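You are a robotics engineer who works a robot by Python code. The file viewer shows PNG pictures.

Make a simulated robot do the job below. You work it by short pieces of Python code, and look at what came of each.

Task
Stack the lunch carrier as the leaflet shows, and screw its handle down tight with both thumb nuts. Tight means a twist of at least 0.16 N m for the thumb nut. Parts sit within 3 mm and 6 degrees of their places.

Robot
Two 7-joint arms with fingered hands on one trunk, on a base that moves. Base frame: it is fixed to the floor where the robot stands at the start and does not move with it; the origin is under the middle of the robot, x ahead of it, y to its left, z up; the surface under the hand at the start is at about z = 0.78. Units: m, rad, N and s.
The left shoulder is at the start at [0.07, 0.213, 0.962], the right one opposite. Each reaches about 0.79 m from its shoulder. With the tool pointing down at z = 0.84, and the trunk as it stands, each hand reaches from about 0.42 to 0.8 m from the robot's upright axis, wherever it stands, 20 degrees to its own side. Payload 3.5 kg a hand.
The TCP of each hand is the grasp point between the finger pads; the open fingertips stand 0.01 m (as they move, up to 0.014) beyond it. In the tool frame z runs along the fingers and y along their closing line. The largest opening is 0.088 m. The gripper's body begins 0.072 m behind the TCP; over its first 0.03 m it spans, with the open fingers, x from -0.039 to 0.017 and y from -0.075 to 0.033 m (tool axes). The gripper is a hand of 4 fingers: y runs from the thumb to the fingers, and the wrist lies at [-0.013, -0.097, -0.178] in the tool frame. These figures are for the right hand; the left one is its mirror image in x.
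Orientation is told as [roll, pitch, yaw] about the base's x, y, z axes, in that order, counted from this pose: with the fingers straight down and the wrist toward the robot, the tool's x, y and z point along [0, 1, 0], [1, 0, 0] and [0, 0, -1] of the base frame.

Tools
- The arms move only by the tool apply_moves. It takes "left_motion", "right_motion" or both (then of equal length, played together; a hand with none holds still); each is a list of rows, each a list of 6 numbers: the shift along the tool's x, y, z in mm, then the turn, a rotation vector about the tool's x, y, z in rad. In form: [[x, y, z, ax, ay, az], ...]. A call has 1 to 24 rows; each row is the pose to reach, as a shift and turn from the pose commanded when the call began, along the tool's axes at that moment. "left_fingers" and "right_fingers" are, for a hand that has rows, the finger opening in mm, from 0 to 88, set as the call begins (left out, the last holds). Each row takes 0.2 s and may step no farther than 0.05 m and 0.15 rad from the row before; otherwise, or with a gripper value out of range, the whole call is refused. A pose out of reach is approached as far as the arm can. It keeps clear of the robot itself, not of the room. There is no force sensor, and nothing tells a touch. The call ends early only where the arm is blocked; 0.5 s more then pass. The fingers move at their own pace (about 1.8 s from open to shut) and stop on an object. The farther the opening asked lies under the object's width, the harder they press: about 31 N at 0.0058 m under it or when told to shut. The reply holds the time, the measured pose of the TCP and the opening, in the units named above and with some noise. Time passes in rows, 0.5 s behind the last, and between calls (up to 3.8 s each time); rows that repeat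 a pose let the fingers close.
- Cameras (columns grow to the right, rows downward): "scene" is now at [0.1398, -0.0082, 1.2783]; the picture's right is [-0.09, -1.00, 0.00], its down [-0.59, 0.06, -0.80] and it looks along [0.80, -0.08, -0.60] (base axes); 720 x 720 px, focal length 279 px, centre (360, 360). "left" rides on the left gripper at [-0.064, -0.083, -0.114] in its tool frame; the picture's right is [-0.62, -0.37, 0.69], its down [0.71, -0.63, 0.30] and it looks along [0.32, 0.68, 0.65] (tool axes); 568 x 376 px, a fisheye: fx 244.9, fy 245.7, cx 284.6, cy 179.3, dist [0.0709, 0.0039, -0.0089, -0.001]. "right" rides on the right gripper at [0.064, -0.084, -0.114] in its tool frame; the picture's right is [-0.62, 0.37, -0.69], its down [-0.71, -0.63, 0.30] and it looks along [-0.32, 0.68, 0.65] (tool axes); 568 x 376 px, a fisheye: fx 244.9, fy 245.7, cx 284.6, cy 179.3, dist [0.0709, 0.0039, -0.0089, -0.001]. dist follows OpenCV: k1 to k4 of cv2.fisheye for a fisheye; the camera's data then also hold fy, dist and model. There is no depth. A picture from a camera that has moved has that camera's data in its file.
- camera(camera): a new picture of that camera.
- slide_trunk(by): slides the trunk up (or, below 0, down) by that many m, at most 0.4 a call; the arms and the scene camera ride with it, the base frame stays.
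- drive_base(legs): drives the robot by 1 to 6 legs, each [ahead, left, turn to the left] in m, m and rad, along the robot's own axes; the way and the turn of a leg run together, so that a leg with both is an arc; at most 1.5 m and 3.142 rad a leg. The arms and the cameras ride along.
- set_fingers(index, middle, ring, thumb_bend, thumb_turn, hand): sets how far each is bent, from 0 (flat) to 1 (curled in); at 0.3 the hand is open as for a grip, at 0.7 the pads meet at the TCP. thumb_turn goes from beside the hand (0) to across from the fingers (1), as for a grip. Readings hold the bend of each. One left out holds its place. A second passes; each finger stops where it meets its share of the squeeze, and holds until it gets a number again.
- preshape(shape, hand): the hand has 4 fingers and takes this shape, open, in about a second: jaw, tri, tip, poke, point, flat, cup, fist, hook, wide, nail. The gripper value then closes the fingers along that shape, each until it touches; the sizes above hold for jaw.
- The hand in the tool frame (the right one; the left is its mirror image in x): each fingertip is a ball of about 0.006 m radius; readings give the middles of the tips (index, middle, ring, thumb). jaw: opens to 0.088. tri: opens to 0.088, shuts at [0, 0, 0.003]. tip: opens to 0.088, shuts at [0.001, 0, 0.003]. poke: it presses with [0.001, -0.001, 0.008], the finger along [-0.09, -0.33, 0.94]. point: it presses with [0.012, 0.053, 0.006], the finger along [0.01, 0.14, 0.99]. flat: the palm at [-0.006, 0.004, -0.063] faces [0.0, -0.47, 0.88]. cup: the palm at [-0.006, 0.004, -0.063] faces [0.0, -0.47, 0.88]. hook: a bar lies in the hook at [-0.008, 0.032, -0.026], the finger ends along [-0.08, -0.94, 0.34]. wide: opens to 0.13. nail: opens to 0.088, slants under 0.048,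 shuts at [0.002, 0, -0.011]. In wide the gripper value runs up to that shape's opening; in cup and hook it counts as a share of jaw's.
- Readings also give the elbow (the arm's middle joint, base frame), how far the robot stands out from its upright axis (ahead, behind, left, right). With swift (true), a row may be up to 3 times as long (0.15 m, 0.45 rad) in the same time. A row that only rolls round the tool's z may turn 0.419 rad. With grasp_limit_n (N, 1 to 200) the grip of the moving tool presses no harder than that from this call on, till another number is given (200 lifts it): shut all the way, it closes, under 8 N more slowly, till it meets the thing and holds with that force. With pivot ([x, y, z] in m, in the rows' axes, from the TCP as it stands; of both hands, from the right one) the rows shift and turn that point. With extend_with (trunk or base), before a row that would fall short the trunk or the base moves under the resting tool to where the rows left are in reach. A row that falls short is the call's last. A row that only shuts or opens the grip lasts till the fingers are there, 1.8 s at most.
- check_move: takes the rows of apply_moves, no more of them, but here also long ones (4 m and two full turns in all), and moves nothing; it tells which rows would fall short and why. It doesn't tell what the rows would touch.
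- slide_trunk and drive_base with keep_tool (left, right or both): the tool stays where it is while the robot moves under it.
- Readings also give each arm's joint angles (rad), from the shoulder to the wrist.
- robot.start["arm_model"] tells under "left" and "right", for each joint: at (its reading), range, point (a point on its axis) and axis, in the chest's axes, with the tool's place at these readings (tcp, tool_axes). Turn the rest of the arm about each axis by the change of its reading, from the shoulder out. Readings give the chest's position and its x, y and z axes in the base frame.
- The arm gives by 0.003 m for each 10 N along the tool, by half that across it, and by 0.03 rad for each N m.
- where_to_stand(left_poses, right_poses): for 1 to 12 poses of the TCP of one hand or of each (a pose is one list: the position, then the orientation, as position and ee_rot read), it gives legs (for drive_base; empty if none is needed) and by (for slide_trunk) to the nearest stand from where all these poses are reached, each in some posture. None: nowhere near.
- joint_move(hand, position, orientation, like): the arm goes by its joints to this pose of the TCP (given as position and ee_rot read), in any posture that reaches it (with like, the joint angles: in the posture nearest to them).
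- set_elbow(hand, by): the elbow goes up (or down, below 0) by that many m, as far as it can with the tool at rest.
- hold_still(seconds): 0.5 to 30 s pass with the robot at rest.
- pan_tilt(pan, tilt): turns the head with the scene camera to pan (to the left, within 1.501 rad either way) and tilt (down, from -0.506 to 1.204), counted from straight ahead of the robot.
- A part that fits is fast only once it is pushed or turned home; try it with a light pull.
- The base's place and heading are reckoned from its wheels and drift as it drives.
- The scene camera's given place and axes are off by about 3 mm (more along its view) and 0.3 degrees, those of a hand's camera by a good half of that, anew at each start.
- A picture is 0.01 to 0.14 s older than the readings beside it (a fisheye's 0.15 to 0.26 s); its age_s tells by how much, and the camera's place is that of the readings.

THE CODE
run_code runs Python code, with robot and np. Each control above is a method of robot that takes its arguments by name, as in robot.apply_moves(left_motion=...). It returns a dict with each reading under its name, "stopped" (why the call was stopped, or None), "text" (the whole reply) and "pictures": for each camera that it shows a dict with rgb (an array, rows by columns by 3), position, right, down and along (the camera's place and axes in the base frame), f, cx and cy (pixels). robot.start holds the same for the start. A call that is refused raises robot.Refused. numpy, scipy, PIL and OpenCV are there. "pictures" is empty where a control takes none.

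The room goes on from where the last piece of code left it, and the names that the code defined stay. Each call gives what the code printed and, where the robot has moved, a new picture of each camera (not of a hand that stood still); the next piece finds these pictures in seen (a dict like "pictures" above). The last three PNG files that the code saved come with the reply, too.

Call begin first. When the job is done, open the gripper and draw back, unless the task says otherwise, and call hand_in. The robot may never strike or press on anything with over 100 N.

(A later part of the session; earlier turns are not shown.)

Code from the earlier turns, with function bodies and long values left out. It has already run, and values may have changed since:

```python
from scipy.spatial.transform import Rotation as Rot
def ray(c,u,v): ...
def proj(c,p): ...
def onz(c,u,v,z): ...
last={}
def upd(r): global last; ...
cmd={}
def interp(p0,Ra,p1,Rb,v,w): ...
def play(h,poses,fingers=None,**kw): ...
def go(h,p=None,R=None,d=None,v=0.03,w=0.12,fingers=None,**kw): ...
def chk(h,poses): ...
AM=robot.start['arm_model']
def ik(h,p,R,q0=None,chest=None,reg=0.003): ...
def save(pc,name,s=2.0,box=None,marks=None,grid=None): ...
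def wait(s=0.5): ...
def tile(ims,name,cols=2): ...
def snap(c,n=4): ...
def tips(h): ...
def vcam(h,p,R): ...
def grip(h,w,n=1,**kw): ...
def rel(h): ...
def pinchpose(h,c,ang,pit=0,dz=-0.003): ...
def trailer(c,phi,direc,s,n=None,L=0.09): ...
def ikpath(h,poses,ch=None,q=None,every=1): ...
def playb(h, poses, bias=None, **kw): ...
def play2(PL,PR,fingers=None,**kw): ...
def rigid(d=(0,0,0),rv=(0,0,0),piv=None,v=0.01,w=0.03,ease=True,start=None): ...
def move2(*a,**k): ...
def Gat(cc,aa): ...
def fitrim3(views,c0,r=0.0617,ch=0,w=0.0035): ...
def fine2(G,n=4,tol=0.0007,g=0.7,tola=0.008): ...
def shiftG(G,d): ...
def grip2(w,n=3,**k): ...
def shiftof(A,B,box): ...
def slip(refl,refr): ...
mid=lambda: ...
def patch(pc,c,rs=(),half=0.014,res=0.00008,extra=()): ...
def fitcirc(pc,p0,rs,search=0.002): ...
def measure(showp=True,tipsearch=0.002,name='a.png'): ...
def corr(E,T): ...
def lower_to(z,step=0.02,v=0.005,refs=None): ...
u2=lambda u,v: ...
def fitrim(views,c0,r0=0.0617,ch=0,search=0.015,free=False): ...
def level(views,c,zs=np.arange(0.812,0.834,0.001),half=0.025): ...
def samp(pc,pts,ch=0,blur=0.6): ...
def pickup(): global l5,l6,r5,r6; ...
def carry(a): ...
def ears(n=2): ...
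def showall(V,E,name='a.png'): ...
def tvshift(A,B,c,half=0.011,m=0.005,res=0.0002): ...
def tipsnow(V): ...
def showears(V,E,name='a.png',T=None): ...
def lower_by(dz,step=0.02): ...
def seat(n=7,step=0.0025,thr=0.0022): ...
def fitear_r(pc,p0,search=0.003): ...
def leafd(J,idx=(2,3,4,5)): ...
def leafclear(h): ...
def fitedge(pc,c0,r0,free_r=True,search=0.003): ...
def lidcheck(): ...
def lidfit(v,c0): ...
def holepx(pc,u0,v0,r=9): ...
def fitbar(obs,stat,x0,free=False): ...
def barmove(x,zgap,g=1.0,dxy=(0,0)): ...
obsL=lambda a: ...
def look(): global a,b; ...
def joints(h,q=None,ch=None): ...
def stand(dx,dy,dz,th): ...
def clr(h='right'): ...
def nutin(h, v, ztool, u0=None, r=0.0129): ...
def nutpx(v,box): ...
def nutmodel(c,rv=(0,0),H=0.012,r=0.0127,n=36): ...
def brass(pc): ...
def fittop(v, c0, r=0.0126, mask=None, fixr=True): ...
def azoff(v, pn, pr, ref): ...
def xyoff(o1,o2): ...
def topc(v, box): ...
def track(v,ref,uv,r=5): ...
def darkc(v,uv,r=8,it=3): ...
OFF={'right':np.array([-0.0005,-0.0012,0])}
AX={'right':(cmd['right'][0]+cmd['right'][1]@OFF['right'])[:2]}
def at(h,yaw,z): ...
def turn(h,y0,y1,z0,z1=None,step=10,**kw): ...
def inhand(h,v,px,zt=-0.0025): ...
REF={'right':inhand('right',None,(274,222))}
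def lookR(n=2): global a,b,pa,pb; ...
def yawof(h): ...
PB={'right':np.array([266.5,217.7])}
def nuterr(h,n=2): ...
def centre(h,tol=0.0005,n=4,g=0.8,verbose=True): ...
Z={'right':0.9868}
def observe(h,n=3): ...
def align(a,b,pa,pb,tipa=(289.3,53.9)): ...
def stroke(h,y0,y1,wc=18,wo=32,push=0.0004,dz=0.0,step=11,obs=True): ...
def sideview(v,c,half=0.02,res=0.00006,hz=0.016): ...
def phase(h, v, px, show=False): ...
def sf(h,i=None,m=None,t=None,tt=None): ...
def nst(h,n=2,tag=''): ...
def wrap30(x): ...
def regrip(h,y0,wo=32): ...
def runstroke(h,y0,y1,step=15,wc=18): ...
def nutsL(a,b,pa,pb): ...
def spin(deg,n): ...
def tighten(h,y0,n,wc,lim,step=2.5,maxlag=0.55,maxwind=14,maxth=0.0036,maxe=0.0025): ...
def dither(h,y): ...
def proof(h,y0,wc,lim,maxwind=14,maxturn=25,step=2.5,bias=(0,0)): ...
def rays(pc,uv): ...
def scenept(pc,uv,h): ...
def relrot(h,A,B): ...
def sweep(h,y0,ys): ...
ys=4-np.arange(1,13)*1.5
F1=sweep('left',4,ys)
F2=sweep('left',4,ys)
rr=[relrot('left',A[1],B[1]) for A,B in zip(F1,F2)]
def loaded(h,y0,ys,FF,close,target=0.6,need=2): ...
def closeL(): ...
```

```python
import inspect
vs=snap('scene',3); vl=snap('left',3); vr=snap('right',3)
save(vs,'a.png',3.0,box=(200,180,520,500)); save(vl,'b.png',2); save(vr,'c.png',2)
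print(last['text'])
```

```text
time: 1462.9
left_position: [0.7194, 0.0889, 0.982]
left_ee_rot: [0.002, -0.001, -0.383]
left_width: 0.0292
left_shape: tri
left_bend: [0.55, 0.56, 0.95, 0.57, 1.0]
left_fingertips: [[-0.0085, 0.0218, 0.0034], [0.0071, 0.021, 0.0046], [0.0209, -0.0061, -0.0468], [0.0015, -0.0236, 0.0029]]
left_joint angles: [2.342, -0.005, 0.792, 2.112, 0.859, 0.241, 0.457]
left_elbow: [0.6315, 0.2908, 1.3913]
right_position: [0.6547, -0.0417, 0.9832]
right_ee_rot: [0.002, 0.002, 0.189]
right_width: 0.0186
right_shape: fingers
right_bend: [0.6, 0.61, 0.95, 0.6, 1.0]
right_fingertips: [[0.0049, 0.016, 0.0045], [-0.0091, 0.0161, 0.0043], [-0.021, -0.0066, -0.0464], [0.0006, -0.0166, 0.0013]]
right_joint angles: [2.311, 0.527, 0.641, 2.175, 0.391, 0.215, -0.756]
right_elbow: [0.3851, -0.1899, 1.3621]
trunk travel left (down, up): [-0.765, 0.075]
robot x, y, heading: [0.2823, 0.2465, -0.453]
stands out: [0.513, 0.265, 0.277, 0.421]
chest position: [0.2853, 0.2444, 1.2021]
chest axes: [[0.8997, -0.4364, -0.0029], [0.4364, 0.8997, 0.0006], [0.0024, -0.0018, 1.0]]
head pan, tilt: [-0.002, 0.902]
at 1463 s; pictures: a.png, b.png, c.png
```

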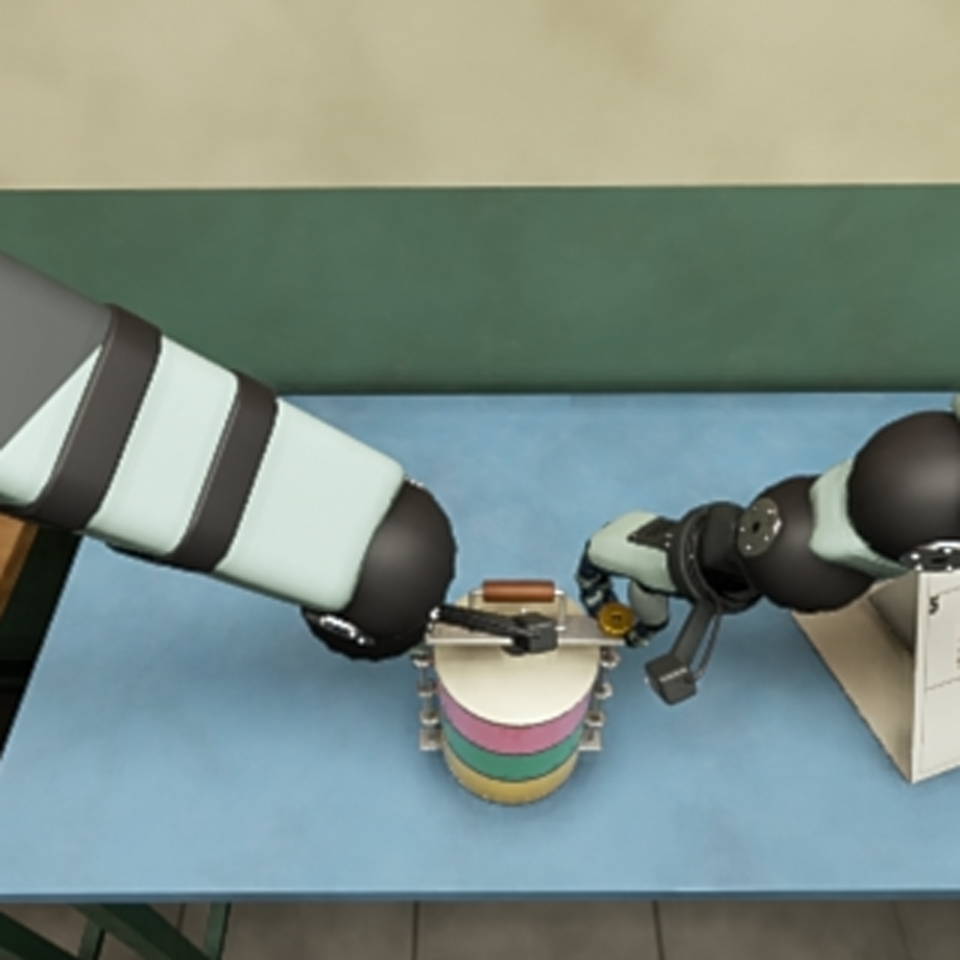

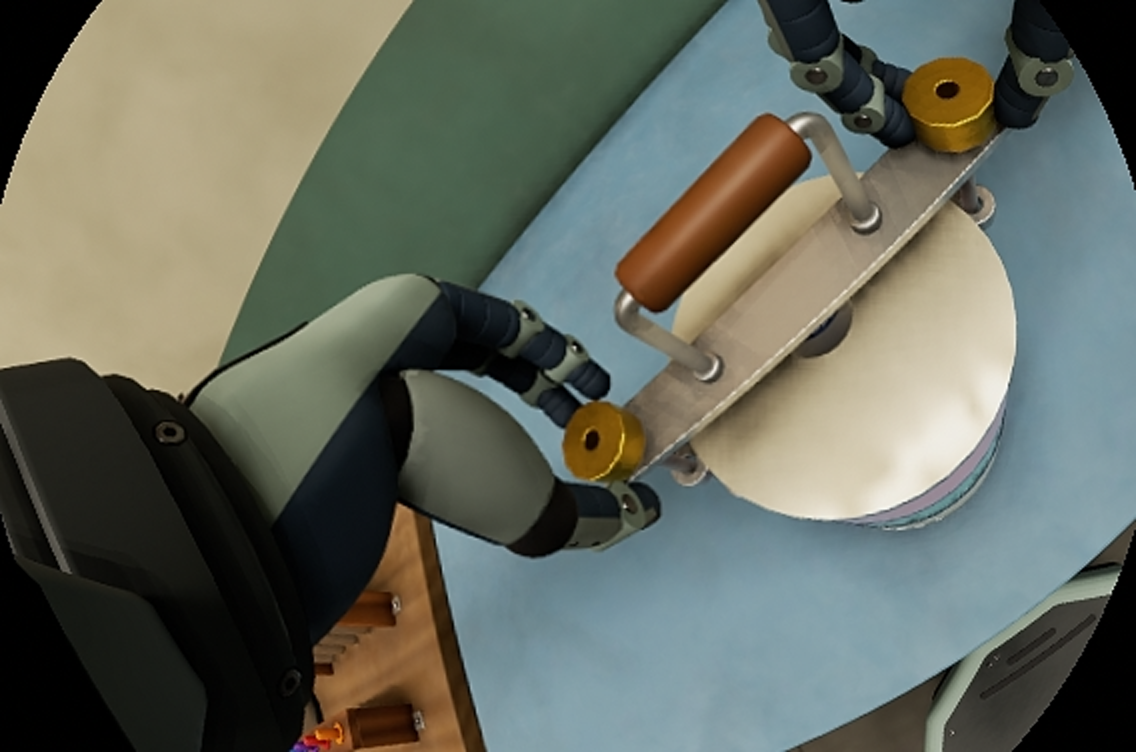

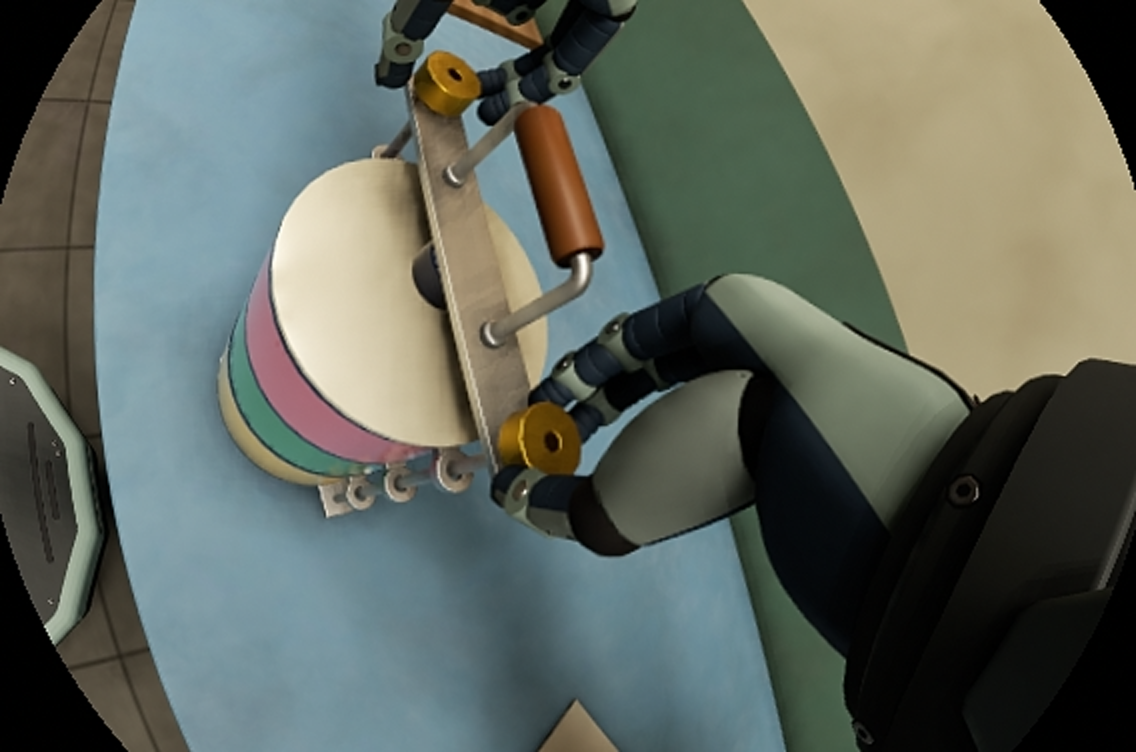

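```python
nst('left',3,'now'); nst('right',3,'now')
print(AX,Z,OFF,REF)
```

```text
now l yaw 4.0 e [ 0.8 -0.6] ph 24.7 world 28.7 (a0.11 n114) lag 0.18 rel [ 1.   1.  -0.8] w 0.0292 [0.55, 0.56, 0.95, 0.57, 1.0] x [-8.5, 7.1, 1.5]
now r yaw 37.0 e [-0.2  0.4] ph 8.9 world 15.9 (a0.08 n101) lag -0.04 rel [ 0.5 -0.5  0.4] w 0.0186 [0.6, 0.61, 0.95, 0.6, 1.0] x [4.9, -9.1, 0.6]
{'right': array([ 0.4882, -0.0471]), 'left': array([0.4883, 0.0971])} {'right': 0.9828, 'left': 0.9828} {'right': array([0., 0., 0.]), 'left': array([0., 0., 0.])} {'right': array([ 0.0013, -0.0021]), 'left': array([0.0011, 0.0008])}
at 1463 s; pictures: none, as the robot has not moved
```

```python
h='left'; AX0=AX[h].copy()
AX[h]=AX[h]+cmd[h][1][:2,:2]@np.array([0.0021,-0.0004]); play(h,[at(h,4,Z[h])]*2); wait(0.5)
nst(h,3,'biased')
def quick(h,y0,y1,n):
    r=play(h,[at(h,y0+(y1-y0)*i/n,Z[h]) for i in range(1,n+1)]); a=rel(h)[1][2]; v=snap(h,1); return a,v
def home(h,y0):
    turn(h,yawof(h),y0+3,Z[h],step=10); turn(h,y0+3,y0,Z[h]); wait(0.5)
FR=[]
for k in range(3):
    home(h,4); o=[quick(h,4,-8,4),quick(h,-8,-11,1)]; FR.append(o); print([x[0] for x in o])
for j in (0,1):
    print([relrot(h,FR[0][j][1],FR[k][j][1])[0].round(2) for k in (1,2)])
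home(h,4); nst(h,3,'home')
```

```text
biased l yaw 4.0 e [-1.8 -0.2] ph 26.4 world 0.4 (a0.10 n116) lag 0.18 rel [1.  1.7 0.3] w 0.0292 [0.55, 0.56, 0.95, 0.57, 1.0] x [-8.5, 7.1, 1.5]
[np.float64(0.15), np.float64(0.11)]
[np.float64(-0.02), np.float64(-0.06)]
[np.float64(-0.19), np.float64(0.17)]
[array([-0.02,  0.03, -1.75]), array([-0.19,  0.24, -2.16])]
[array([-0.04, -0.04,  0.66]), array([-0.12,  0.16, -0.38])]
home l yaw 4.0 e [-1.9 -1. ] ph 26.8 world 0.8 (a0.09 n114) lag 0.01 rel [1.6 0.5 0.7] w 0.0292 [0.55, 0.56, 0.95, 0.57, 1.0] x [-8.5, 7.1, 1.5]
at 1477 s; pictures: scene
```

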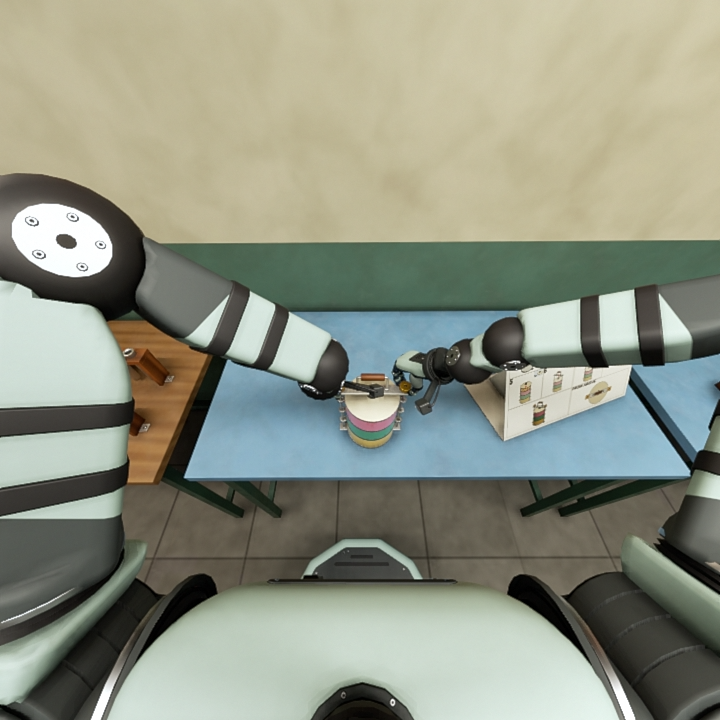

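```python
def quick(h,y0,y1,n):
    r=play(h,[at(h,y0+(y1-y0)*i/n,Z[h]) for i in range(1,n+1)]+[at(h,y1,Z[h])]*2); a=rel(h)[1][2]; v=snap(h,1); return a,v
AX[h]=AX[h]+cmd[h][1][:2,:2]@np.array([-0.0004,-0.0004])
FR=[]
for k in range(3):
    home(h,4); o=[quick(h,4,-8,4),quick(h,-8,-11,1)]; FR.append(o); print([x[0] for x in o])
for j in (0,1):
    print([relrot(h,FR[0][j][1],FR[k][j][1])[0].round(2) for k in (1,2)])
home(h,4); nst(h,3,'home')
```

```text
[np.float64(0.15), np.float64(0.17)]
[np.float64(0.21), np.float64(-0.23)]
[np.float64(-0.31), np.float64(0.23)]
[array([0.06, 0.03, 0.  ]), array([-0.14, -0.16, -0.46])]
[array([-0.09, -0.34, -0.2 ]), array([-0.08, -0.18,  0.02])]
home l yaw 4.0 e [-1.3 -0.7] ph 26.5 world 0.5 (a0.11 n114) lag 0.01 rel [1.1 1.  0.6] w 0.0292 [0.55, 0.56, 0.95, 0.57, 1.0] x [-8.5, 7.1, 1.5]
at 1491 s; pictures: scene
```

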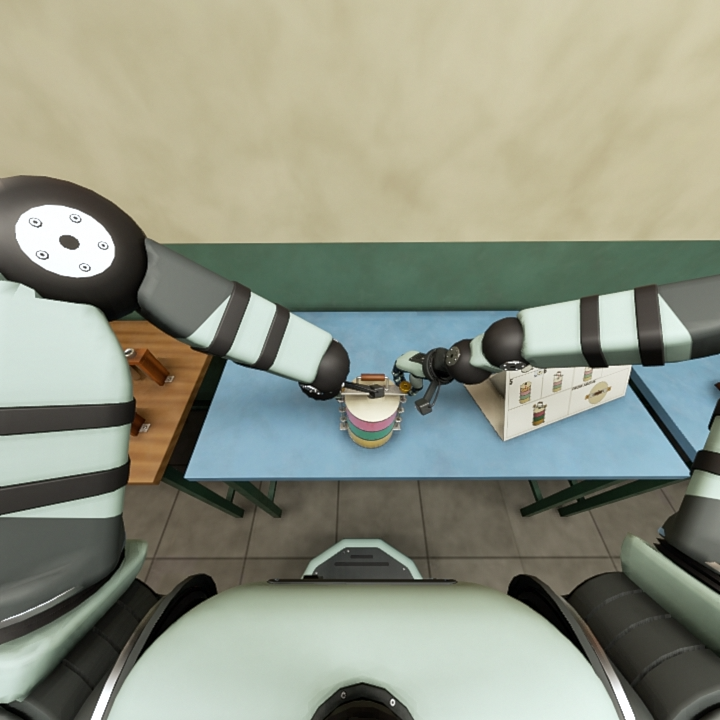

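```python
def Rs(a,tilt=0):
    a=np.radians(a); z=np.array([np.cos(a),np.sin(a),0]); x=np.array([0,0,-1.]); y=np.cross(z,x)
    return np.c_[x,y,z]@Rot.from_euler('y',tilt,degrees=True).as_matrix()
NL=np.array([0.489,0.099,0.981])
print(np.array(AM['left']['range']).round(2).tolist()); print('sh',joints('left')[0].round(3))
rng=np.random.default_rng(1); lo,hi=np.array(AM['left']['range']).T
for a in (-50,-70,-90,-110):
    sols=[]
    for k in range(14):
        q0=np.array(last['left_joint angles']) if k==0 else rng.uniform(lo,hi)
        q,e=ik('left',NL,Rs(a),q0,reg=0.0005)
        if e<0.002:
            J=joints('left',q); m=np.min(np.minimum(q-lo,hi-q)); sols.append((m,q,J[3],k))
    sols.sort(key=lambda s:-s[0])
    print('a',a,len(sols))
    for s in sols[:4]+[s for s in sols if s[3]==0]: print('   margin %.2f'%s[0],s[1].round(2),'elbow',s[2].round(3),s[3])
```

```text
[[-1.15, 2.97], [-0.4, 2.57], [-2.57, 2.57], [0.03, 2.51], [-1.47, 1.47], [-2.01, 2.01], [-3.0, 3.0]]
sh [0.098 0.193 1.202]
a -50 6
   margin 0.34 [ 0.33  0.62  1.77  2.14 -1.13  0.41 -1.41] elbow [0.186 0.409 0.961] 7
   margin 0.34 [ 0.33  0.62  1.77  2.14 -1.13  0.41 -1.4 ] elbow [0.186 0.409 0.961] 8
   margin 0.07 [1.75 0.03 0.45 2.18 0.45 1.94 1.54] elbow [0.393 0.258 1.23 ] 0
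   margin 0.00 [-0.24  0.25  2.57  2.18 -0.4   0.29 -1.61] elbow [0.053 0.317 0.915] 4
   margin 0.07 [1.75 0.03 0.45 2.18 0.45 1.94 1.54] elbow [0.393 0.258 1.23 ] 0
a -70 8
   margin 0.42 [ 0.85  0.9   1.31  2.1  -0.91  0.3  -0.83] elbow [0.246 0.474 1.06 ] 4
   margin 0.41 [ 0.79  0.91  1.38  2.1  -0.87  0.29 -0.85] elbow [0.238 0.475 1.054] 7
   margin 0.40 [ 0.53  0.91  1.73  2.11 -0.68  0.25 -0.91] elbow [0.203 0.475 1.028] 5
   margin 0.39 [ 0.33  0.87  1.99  2.12 -0.53  0.23 -0.96] elbow [0.176 0.469 1.007] 12
   margin 0.30 [ 1.15  0.8   0.88  2.08 -1.16  0.37 -0.76] elbow [0.292 0.456 1.094] 0
a -90 6
   margin 0.60 [ 1.34  0.87  0.81  1.91 -0.87 -0.02 -0.42] elbow [0.294 0.472 1.136] 0
   margin 0.58 [ 1.13  0.96  1.14  1.93 -0.66 -0.07 -0.5 ] elbow [0.264 0.487 1.11 ] 4
   margin 0.57 [ 0.99  0.99  1.33  1.94 -0.55 -0.09 -0.54] elbow [0.249 0.491 1.095] 2
   margin 0.56 [ 0.66  0.99  1.79  1.95 -0.31 -0.12 -0.64] elbow [0.216 0.492 1.06 ] 12
   margin 0.60 [ 1.34  0.87  0.81  1.91 -0.87 -0.02 -0.42] elbow [0.294 0.472 1.136] 0
a -110 6
   margin 0.84 [ 1.25  0.88  1.1   1.67 -0.55 -0.51 -0.31] elbow [0.29  0.472 1.125] 12
   margin 0.84 [ 1.24  0.88  1.13  1.68 -0.53 -0.51 -0.32] elbow [0.288 0.473 1.123] 10
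   margin 0.78 [ 1.35  0.83  0.92  1.66 -0.69 -0.48 -0.24] elbow [0.304 0.464 1.138] 0
   margin 0.41 [ 1.53  0.66  0.52  1.6  -1.06 -0.35 -0.06] elbow [0.338 0.43  1.166] 6
   margin 0.78 [ 1.35  0.83  0.92  1.66 -0.69 -0.48 -0.24] elbow [0.304 0.464 1.138] 0
at 1491 s; pictures: none, as the robot has not moved
```

```python
grip('right',34,4); nst('right',2,'released')
h='left'
turn(h,yawof(h),0,Z[h]); grip(h,38,2)
go(h,d=[0,0,0.07],v=0.015); go(h,d=[0,0.11,0],v=0.03)
p0,R0=cmd[h]; ps=interp(p0,R0,np.array([0.489,0.21,1.03]),Rs(-90),0.03,0.11)
print(len(ps),chk(h,ps)); clr('left')
```

```text
released r yaw 37.0 e [-0.1  0.4] ph 8.3 world 15.3 (a0.13 n138) lag 0.07 rel [ 0.8 -0.6  0.4] w 0.0344 [0.54, 0.54, 0.95, 0.53, 1.0] x [6.5, -6.5, -0.9]
15 every row is in reach
left fingertips at the last pose, as now bent (base frame): [[0.791, 0.175, 1.038], [0.791, 0.175, 1.023], [0.785, 0.235, 1.009], [0.746, 0.198, 1.03]]
tcp [0.488 0.209 1.053] elbow [0.257 0.378 1.422] leaf 0.543 handle 0.249 chest z 1.202
at 1497 s; pictures: scene, right, left
```

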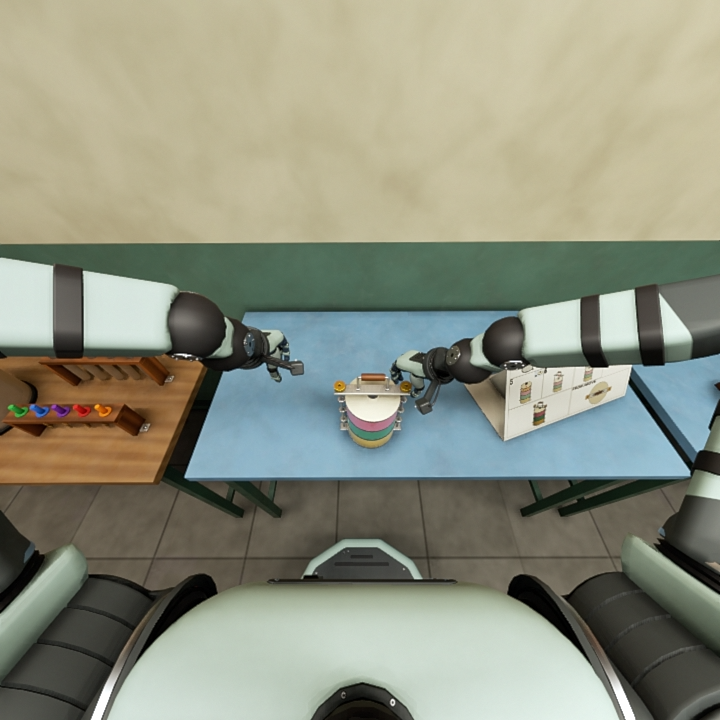

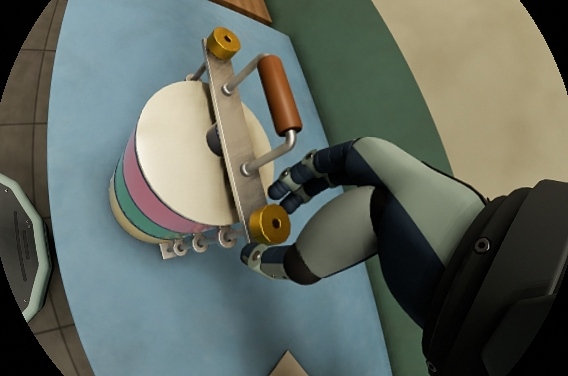

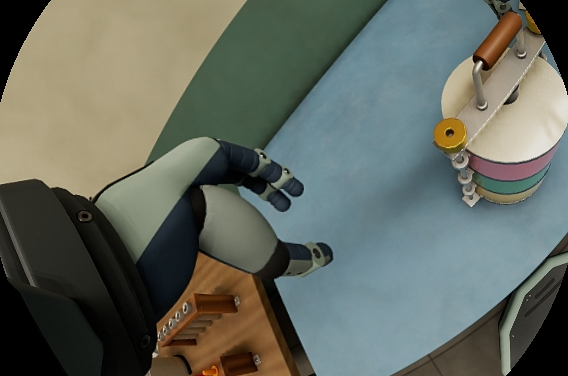

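```python
play(h,ps); clr('left'); print(last['left_joint angles'])
upd(robot.preshape(shape='tip',hand='left'))
for w in (40,32,26,20,14,40):
    grip(h,w,5); print(w,last['left_width'],last['left_bend'],(np.array(last['left_fingertips'])*1000).round(1).tolist())
wait(0.5); vl=snap('left',2); save(vl,'a.png',2)
```

```text
tcp [0.49  0.212 1.03 ] elbow [0.226 0.53  1.192] leaf 0.645 handle 0.299 chest z 1.201
[1.688, 1.18, 0.578, 1.948, -0.789, -0.295, -0.257]
40 0.039 [0.51, 0.93, 0.95, 0.52, 1.0] [[-0.2, 25.4, 3.7], [7.2, -3.2, -40.3], [21.3, -5.7, -46.0], [-0.1, -27.3, 2.7]]
32 0.03 [0.54, 0.93, 0.95, 0.56, 1.0] [[0.0, 21.2, 3.8], [7.9, -2.6, -39.0], [21.3, -5.7, -46.0], [0.1, -23.3, 3.4]]
26 0.0255 [0.58, 0.93, 0.95, 0.58, 1.0] [[-0.9, 18.0, 3.1], [7.9, -2.6, -39.0], [21.3, -5.5, -47.0], [-0.2, -20.3, 2.5]]
20 0.0183 [0.6, 0.93, 0.95, 0.62, 1.0] [[-0.7, 15.9, 4.2], [7.9, -2.6, -39.0], [21.3, -5.5, -47.0], [-0.1, -15.7, 3.3]]
14 0.0118 [0.63, 0.93, 0.95, 0.65, 1.0] [[-1.2, 13.5, 4.3], [7.9, -2.6, -39.0], [21.3, -5.5, -47.0], [0.4, -13.1, 2.4]]
40 0.0369 [0.51, 0.93, 0.95, 0.53, 1.0] [[-0.5, 25.9, 4.1], [7.9, -2.6, -39.0], [21.3, -5.5, -47.0], [0.2, -25.7, 2.6]]
at 1513 s; pictures: scene, left, a.png
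```

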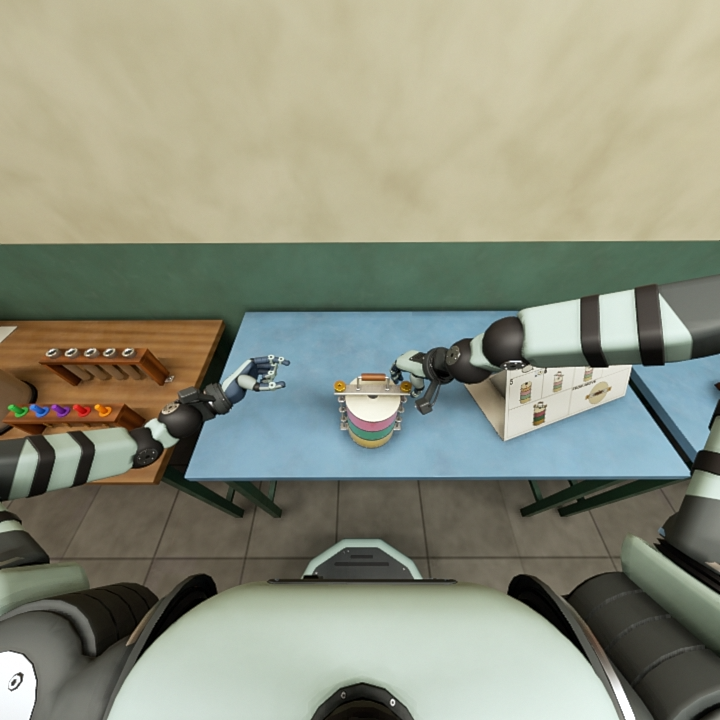

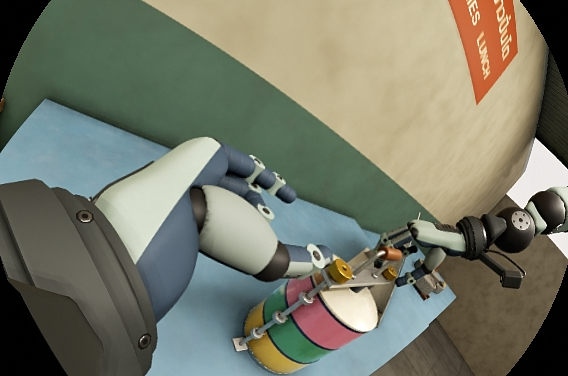

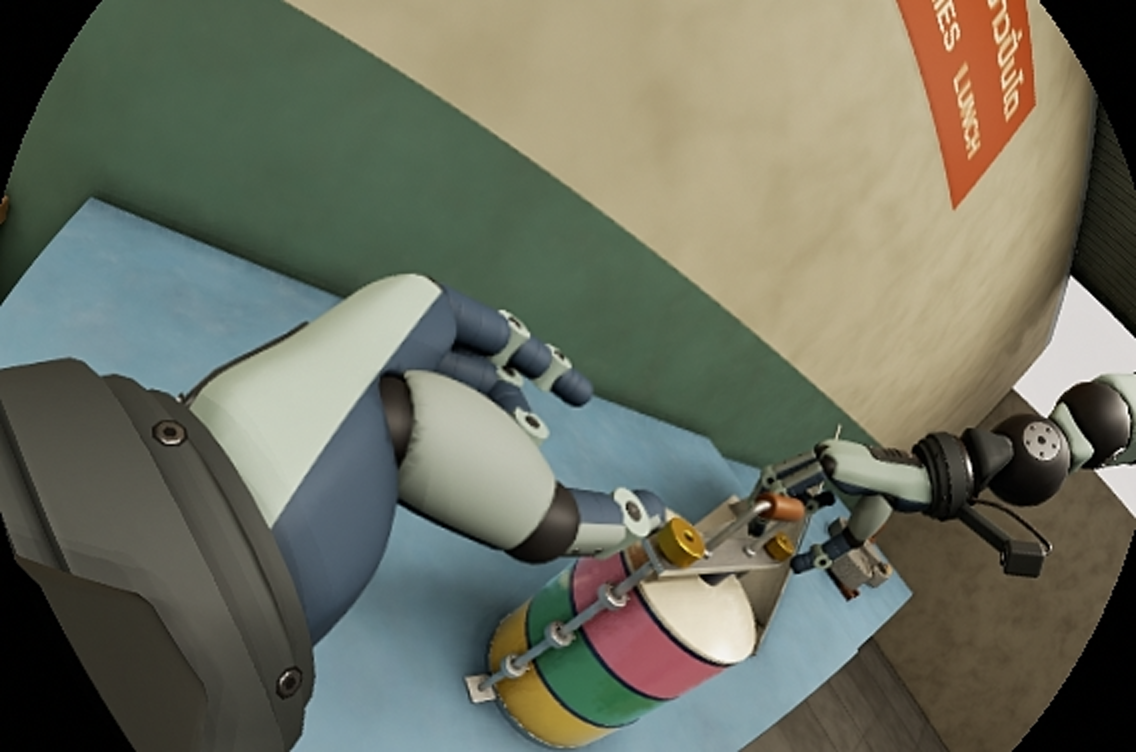

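```python
def toolpt(h,uv,x=0.0):
    vv=vcam(h,np.zeros(3),np.eye(3)); d=ray(vv,*uv); p=np.array(vv['position']); return p+d*(x-p[0])/d[0]
for uv in [(265,211),(273,217),(255,187),(287,194)]: print(uv,(toolpt('left',uv,0.004)*1000).round(1))
grip(h,44,2)
go(h,p=[0.489,0.19,0.981],v=0.02); go(h,p=[0.489,0.14,0.981],v=0.012); wait(1.0)
vl=snap('left',3); vr=snap('right',3); clr('left')
ring=lambda c,z,r=0.013:[[c[0]+r*np.cos(t),c[1]+r*np.sin(t),z] for t in np.radians(np.arange(0,360,30))]
save(vl,'a.png',5,box=(220,140,440,330),marks=[ring(NL,0.987),tips('left')[[0,3]]],grid=20)
save(vr,'b.png',6,box=(150,0,320,110),marks=[ring(NL,0.987),tips('left')[[0,3]]],grid=20)
```

```text
(265, 211) [  4.    3.  -25.8]
(273, 217) [  4.   -0.5 -20.9]
(255, 187) [  4.   24.8 -25.1]
(287, 194) [ 4.  31.4  8.7]
tcp [0.49  0.141 0.981] elbow [0.285 0.487 1.154] leaf 0.58 handle 0.238 chest z 1.201
at 1517 s; pictures: scene, left, a.png, b.png
```

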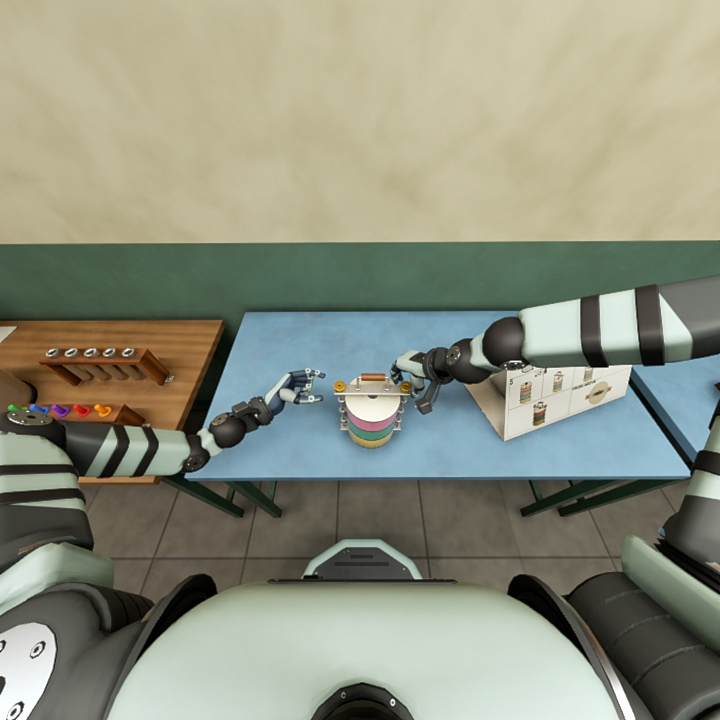

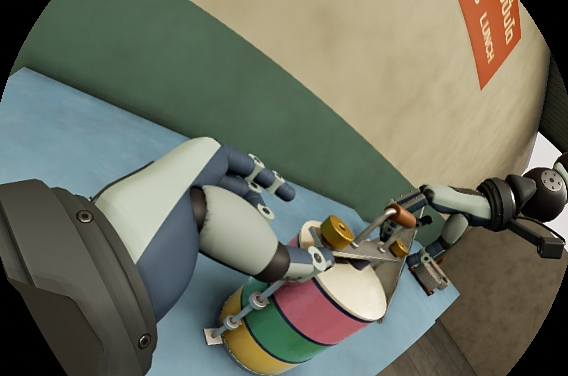

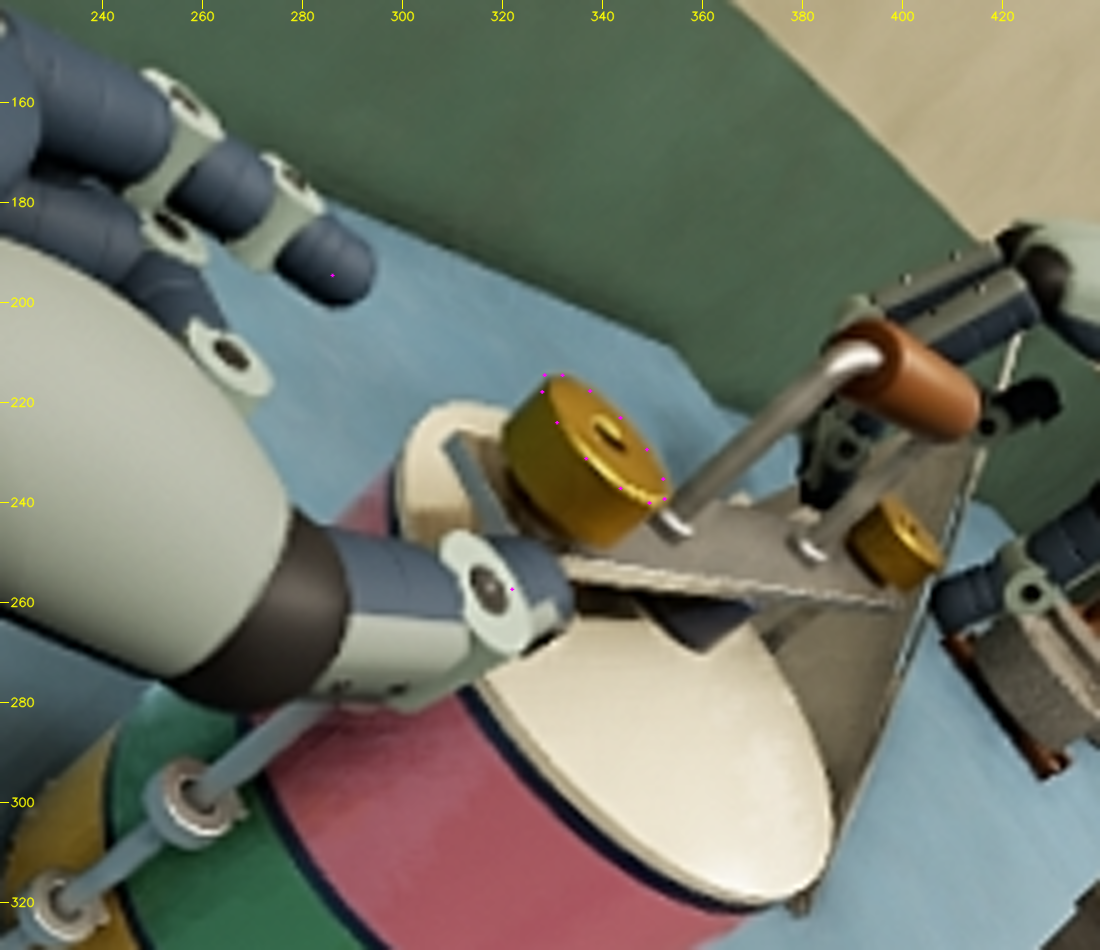

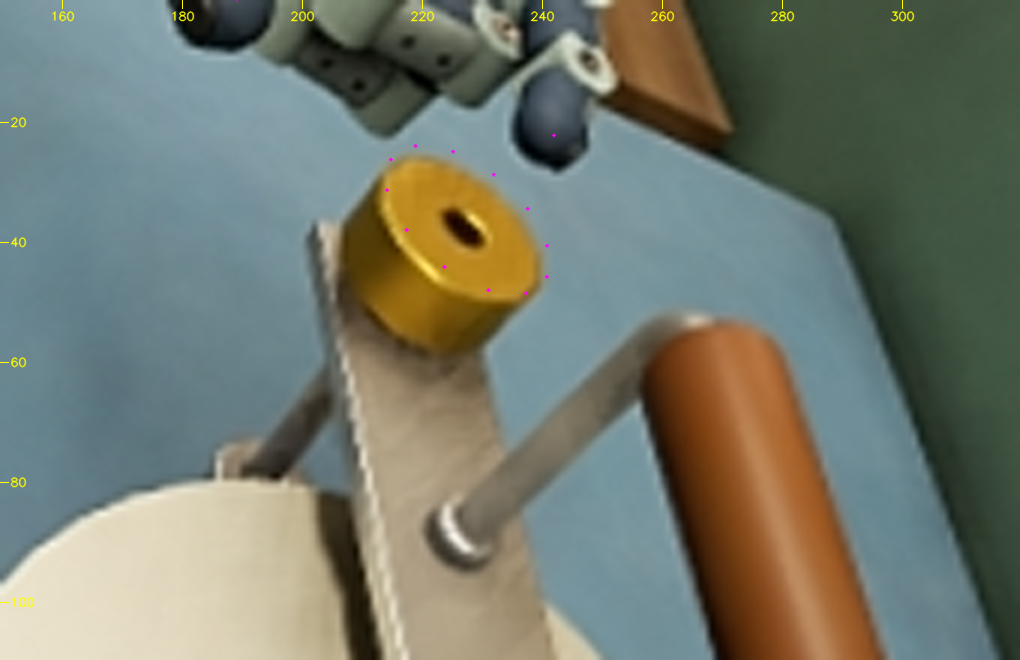

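```python
V0=vl
go(h,p=[0.489,0.116,0.981],v=0.008); wait(1.0); V1=snap('left',3); vr1=snap('right',3)
a=save(V1,None,6,box=(240,150,380,290),marks=[ring(NL,0.987),tips('left')[[0,3]]],grid=20)
b=save(vr1,None,6,box=(160,0,300,110),marks=[ring(NL,0.987),tips('left')[[0,3]]],grid=20)
tile([a,b],'a.png',2); print(rel(h))
```

```text
(array([ 1.2,  0.6, -0.2]), array([-0.07, -0.06, -0.29]))
at 1519 s; pictures: scene, left, a.png
```

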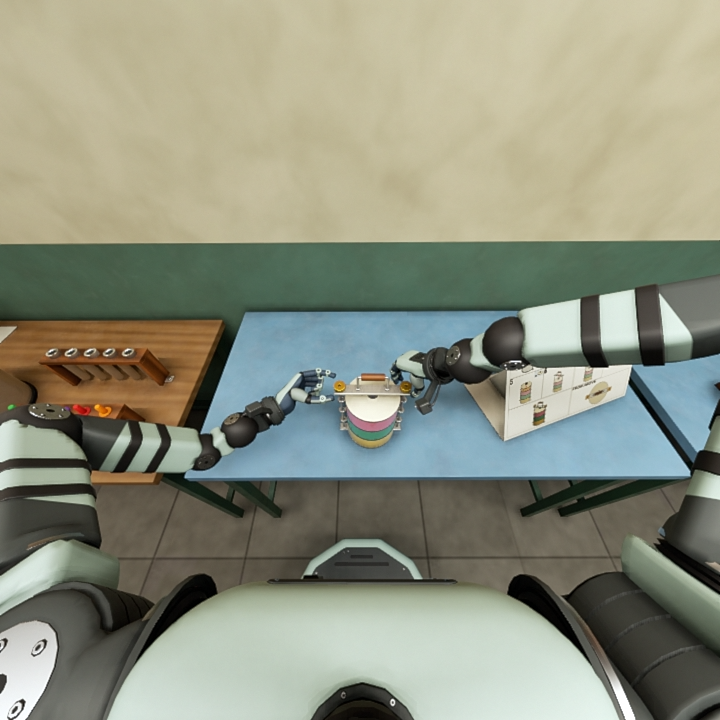

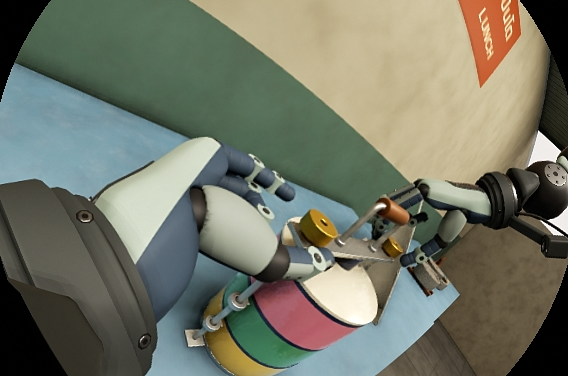

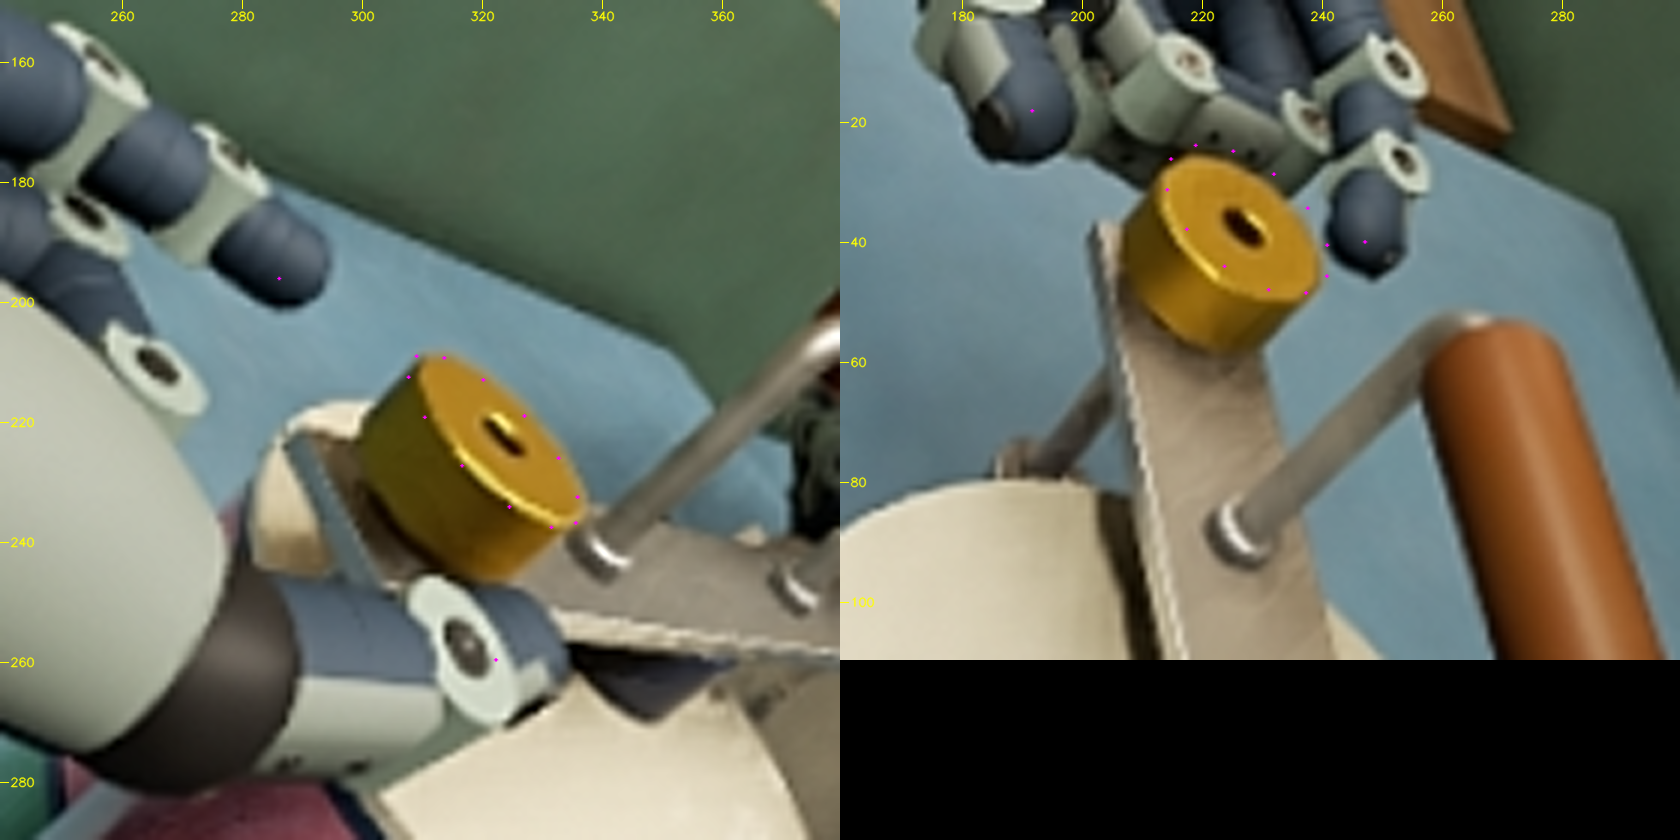

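```python
def tri2(a,ua,b,ub):
    A=np.zeros((3,3)); y=np.zeros(3)
    for c,u in ((a,ua),(b,ub)):
        d=ray(c,*u); d=d/np.linalg.norm(d); M=np.eye(3)-np.outer(d,d); A+=M; y+=M@np.array(c['position'])
    p=np.linalg.solve(A,y); return p,np.linalg.norm(proj(a,p)-ua)
H,e=tri2(V1,(323.5,222),vr1,(226.8,37.3)); I,e2=tri2(V1,(286.8,193),vr1,(247.3,39.5)); T,e3=tri2(V1,(325.5,256.5),vr1,(189.8,18.8))
print((H*1000).round(1),e,(I*1000).round(1),e2,(T*1000).round(1),e3); print((tips('left')[[0,3]]*1000).round(1)); print(cmd['left'][0])
print(onz(V1,323.5,222,0.987),onz(V0,341.5,226,0.987),onz(vr1,226.8,37.3,0.987),onz(vr1,226.8,37.3,0.986))
```

```text
[488.7  97.7 987. ] 1.3341893551569486 [518.6 112.4 981.2] 1.2560436191074646 [461.1 112.3 982.2] 2.766113010070223
[[518.  112.2 980. ]
 [461.5 114.  981.2]]
[0.489 0.116 0.981]
[0.4903 0.0963 0.987 ] [0.4906 0.0959 0.987 ] [0.4875 0.0967 0.987 ] [0.4884 0.098  0.986 ]
at 1519 s; pictures: none, as the robot has not moved
```

```python
go(h,p=[0.4888,0.100,0.9810],v=0.006); wait(0.5)
sf('right',0.59,0.59,0.585); nst('right',2,'near'); sf('right',0.625,0.625,0.615); wait(0.5); nst('right',2,'steady')
V2=snap('left',3); vr2=snap('right',3)
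NL=np.array([0.4895,0.097,0.981])
a=save(V2,None,6,box=(240,150,380,290),marks=[ring(NL,0.987),tips('left')[[0,3]]],grid=20)
b=save(vr2,None,6,box=(160,0,300,110),marks=[ring(NL,0.987),tips('left')[[0,3]]],grid=20)
tile([a,b],'a.png',2); print(rel(h))
```

```text
near r yaw 37.0 e [-0.4 -0.6] ph 7.8 world 14.8 (a0.08 n105) lag 0.07 rel [ 0.5  0.6 -0.1] w 0.0235 [0.59, 0.59, 0.95, 0.57, 1.0] x [5.0, -8.9, 1.4]
steady r yaw 37.0 e [-0.4 -0.7] ph 7.9 world 14.9 (a0.14 n91) lag -0.04 rel [0.4 0.5 0. ] w 0.0186 [0.61, 0.62, 0.95, 0.62, 1.0] x [5.0, -9.5, 1.1]
(array([ 1.5, -0.5, -0.9]), array([-0.07, -0.06, -0.29]))
at 1524 s; pictures: scene, right, left, a.png
```

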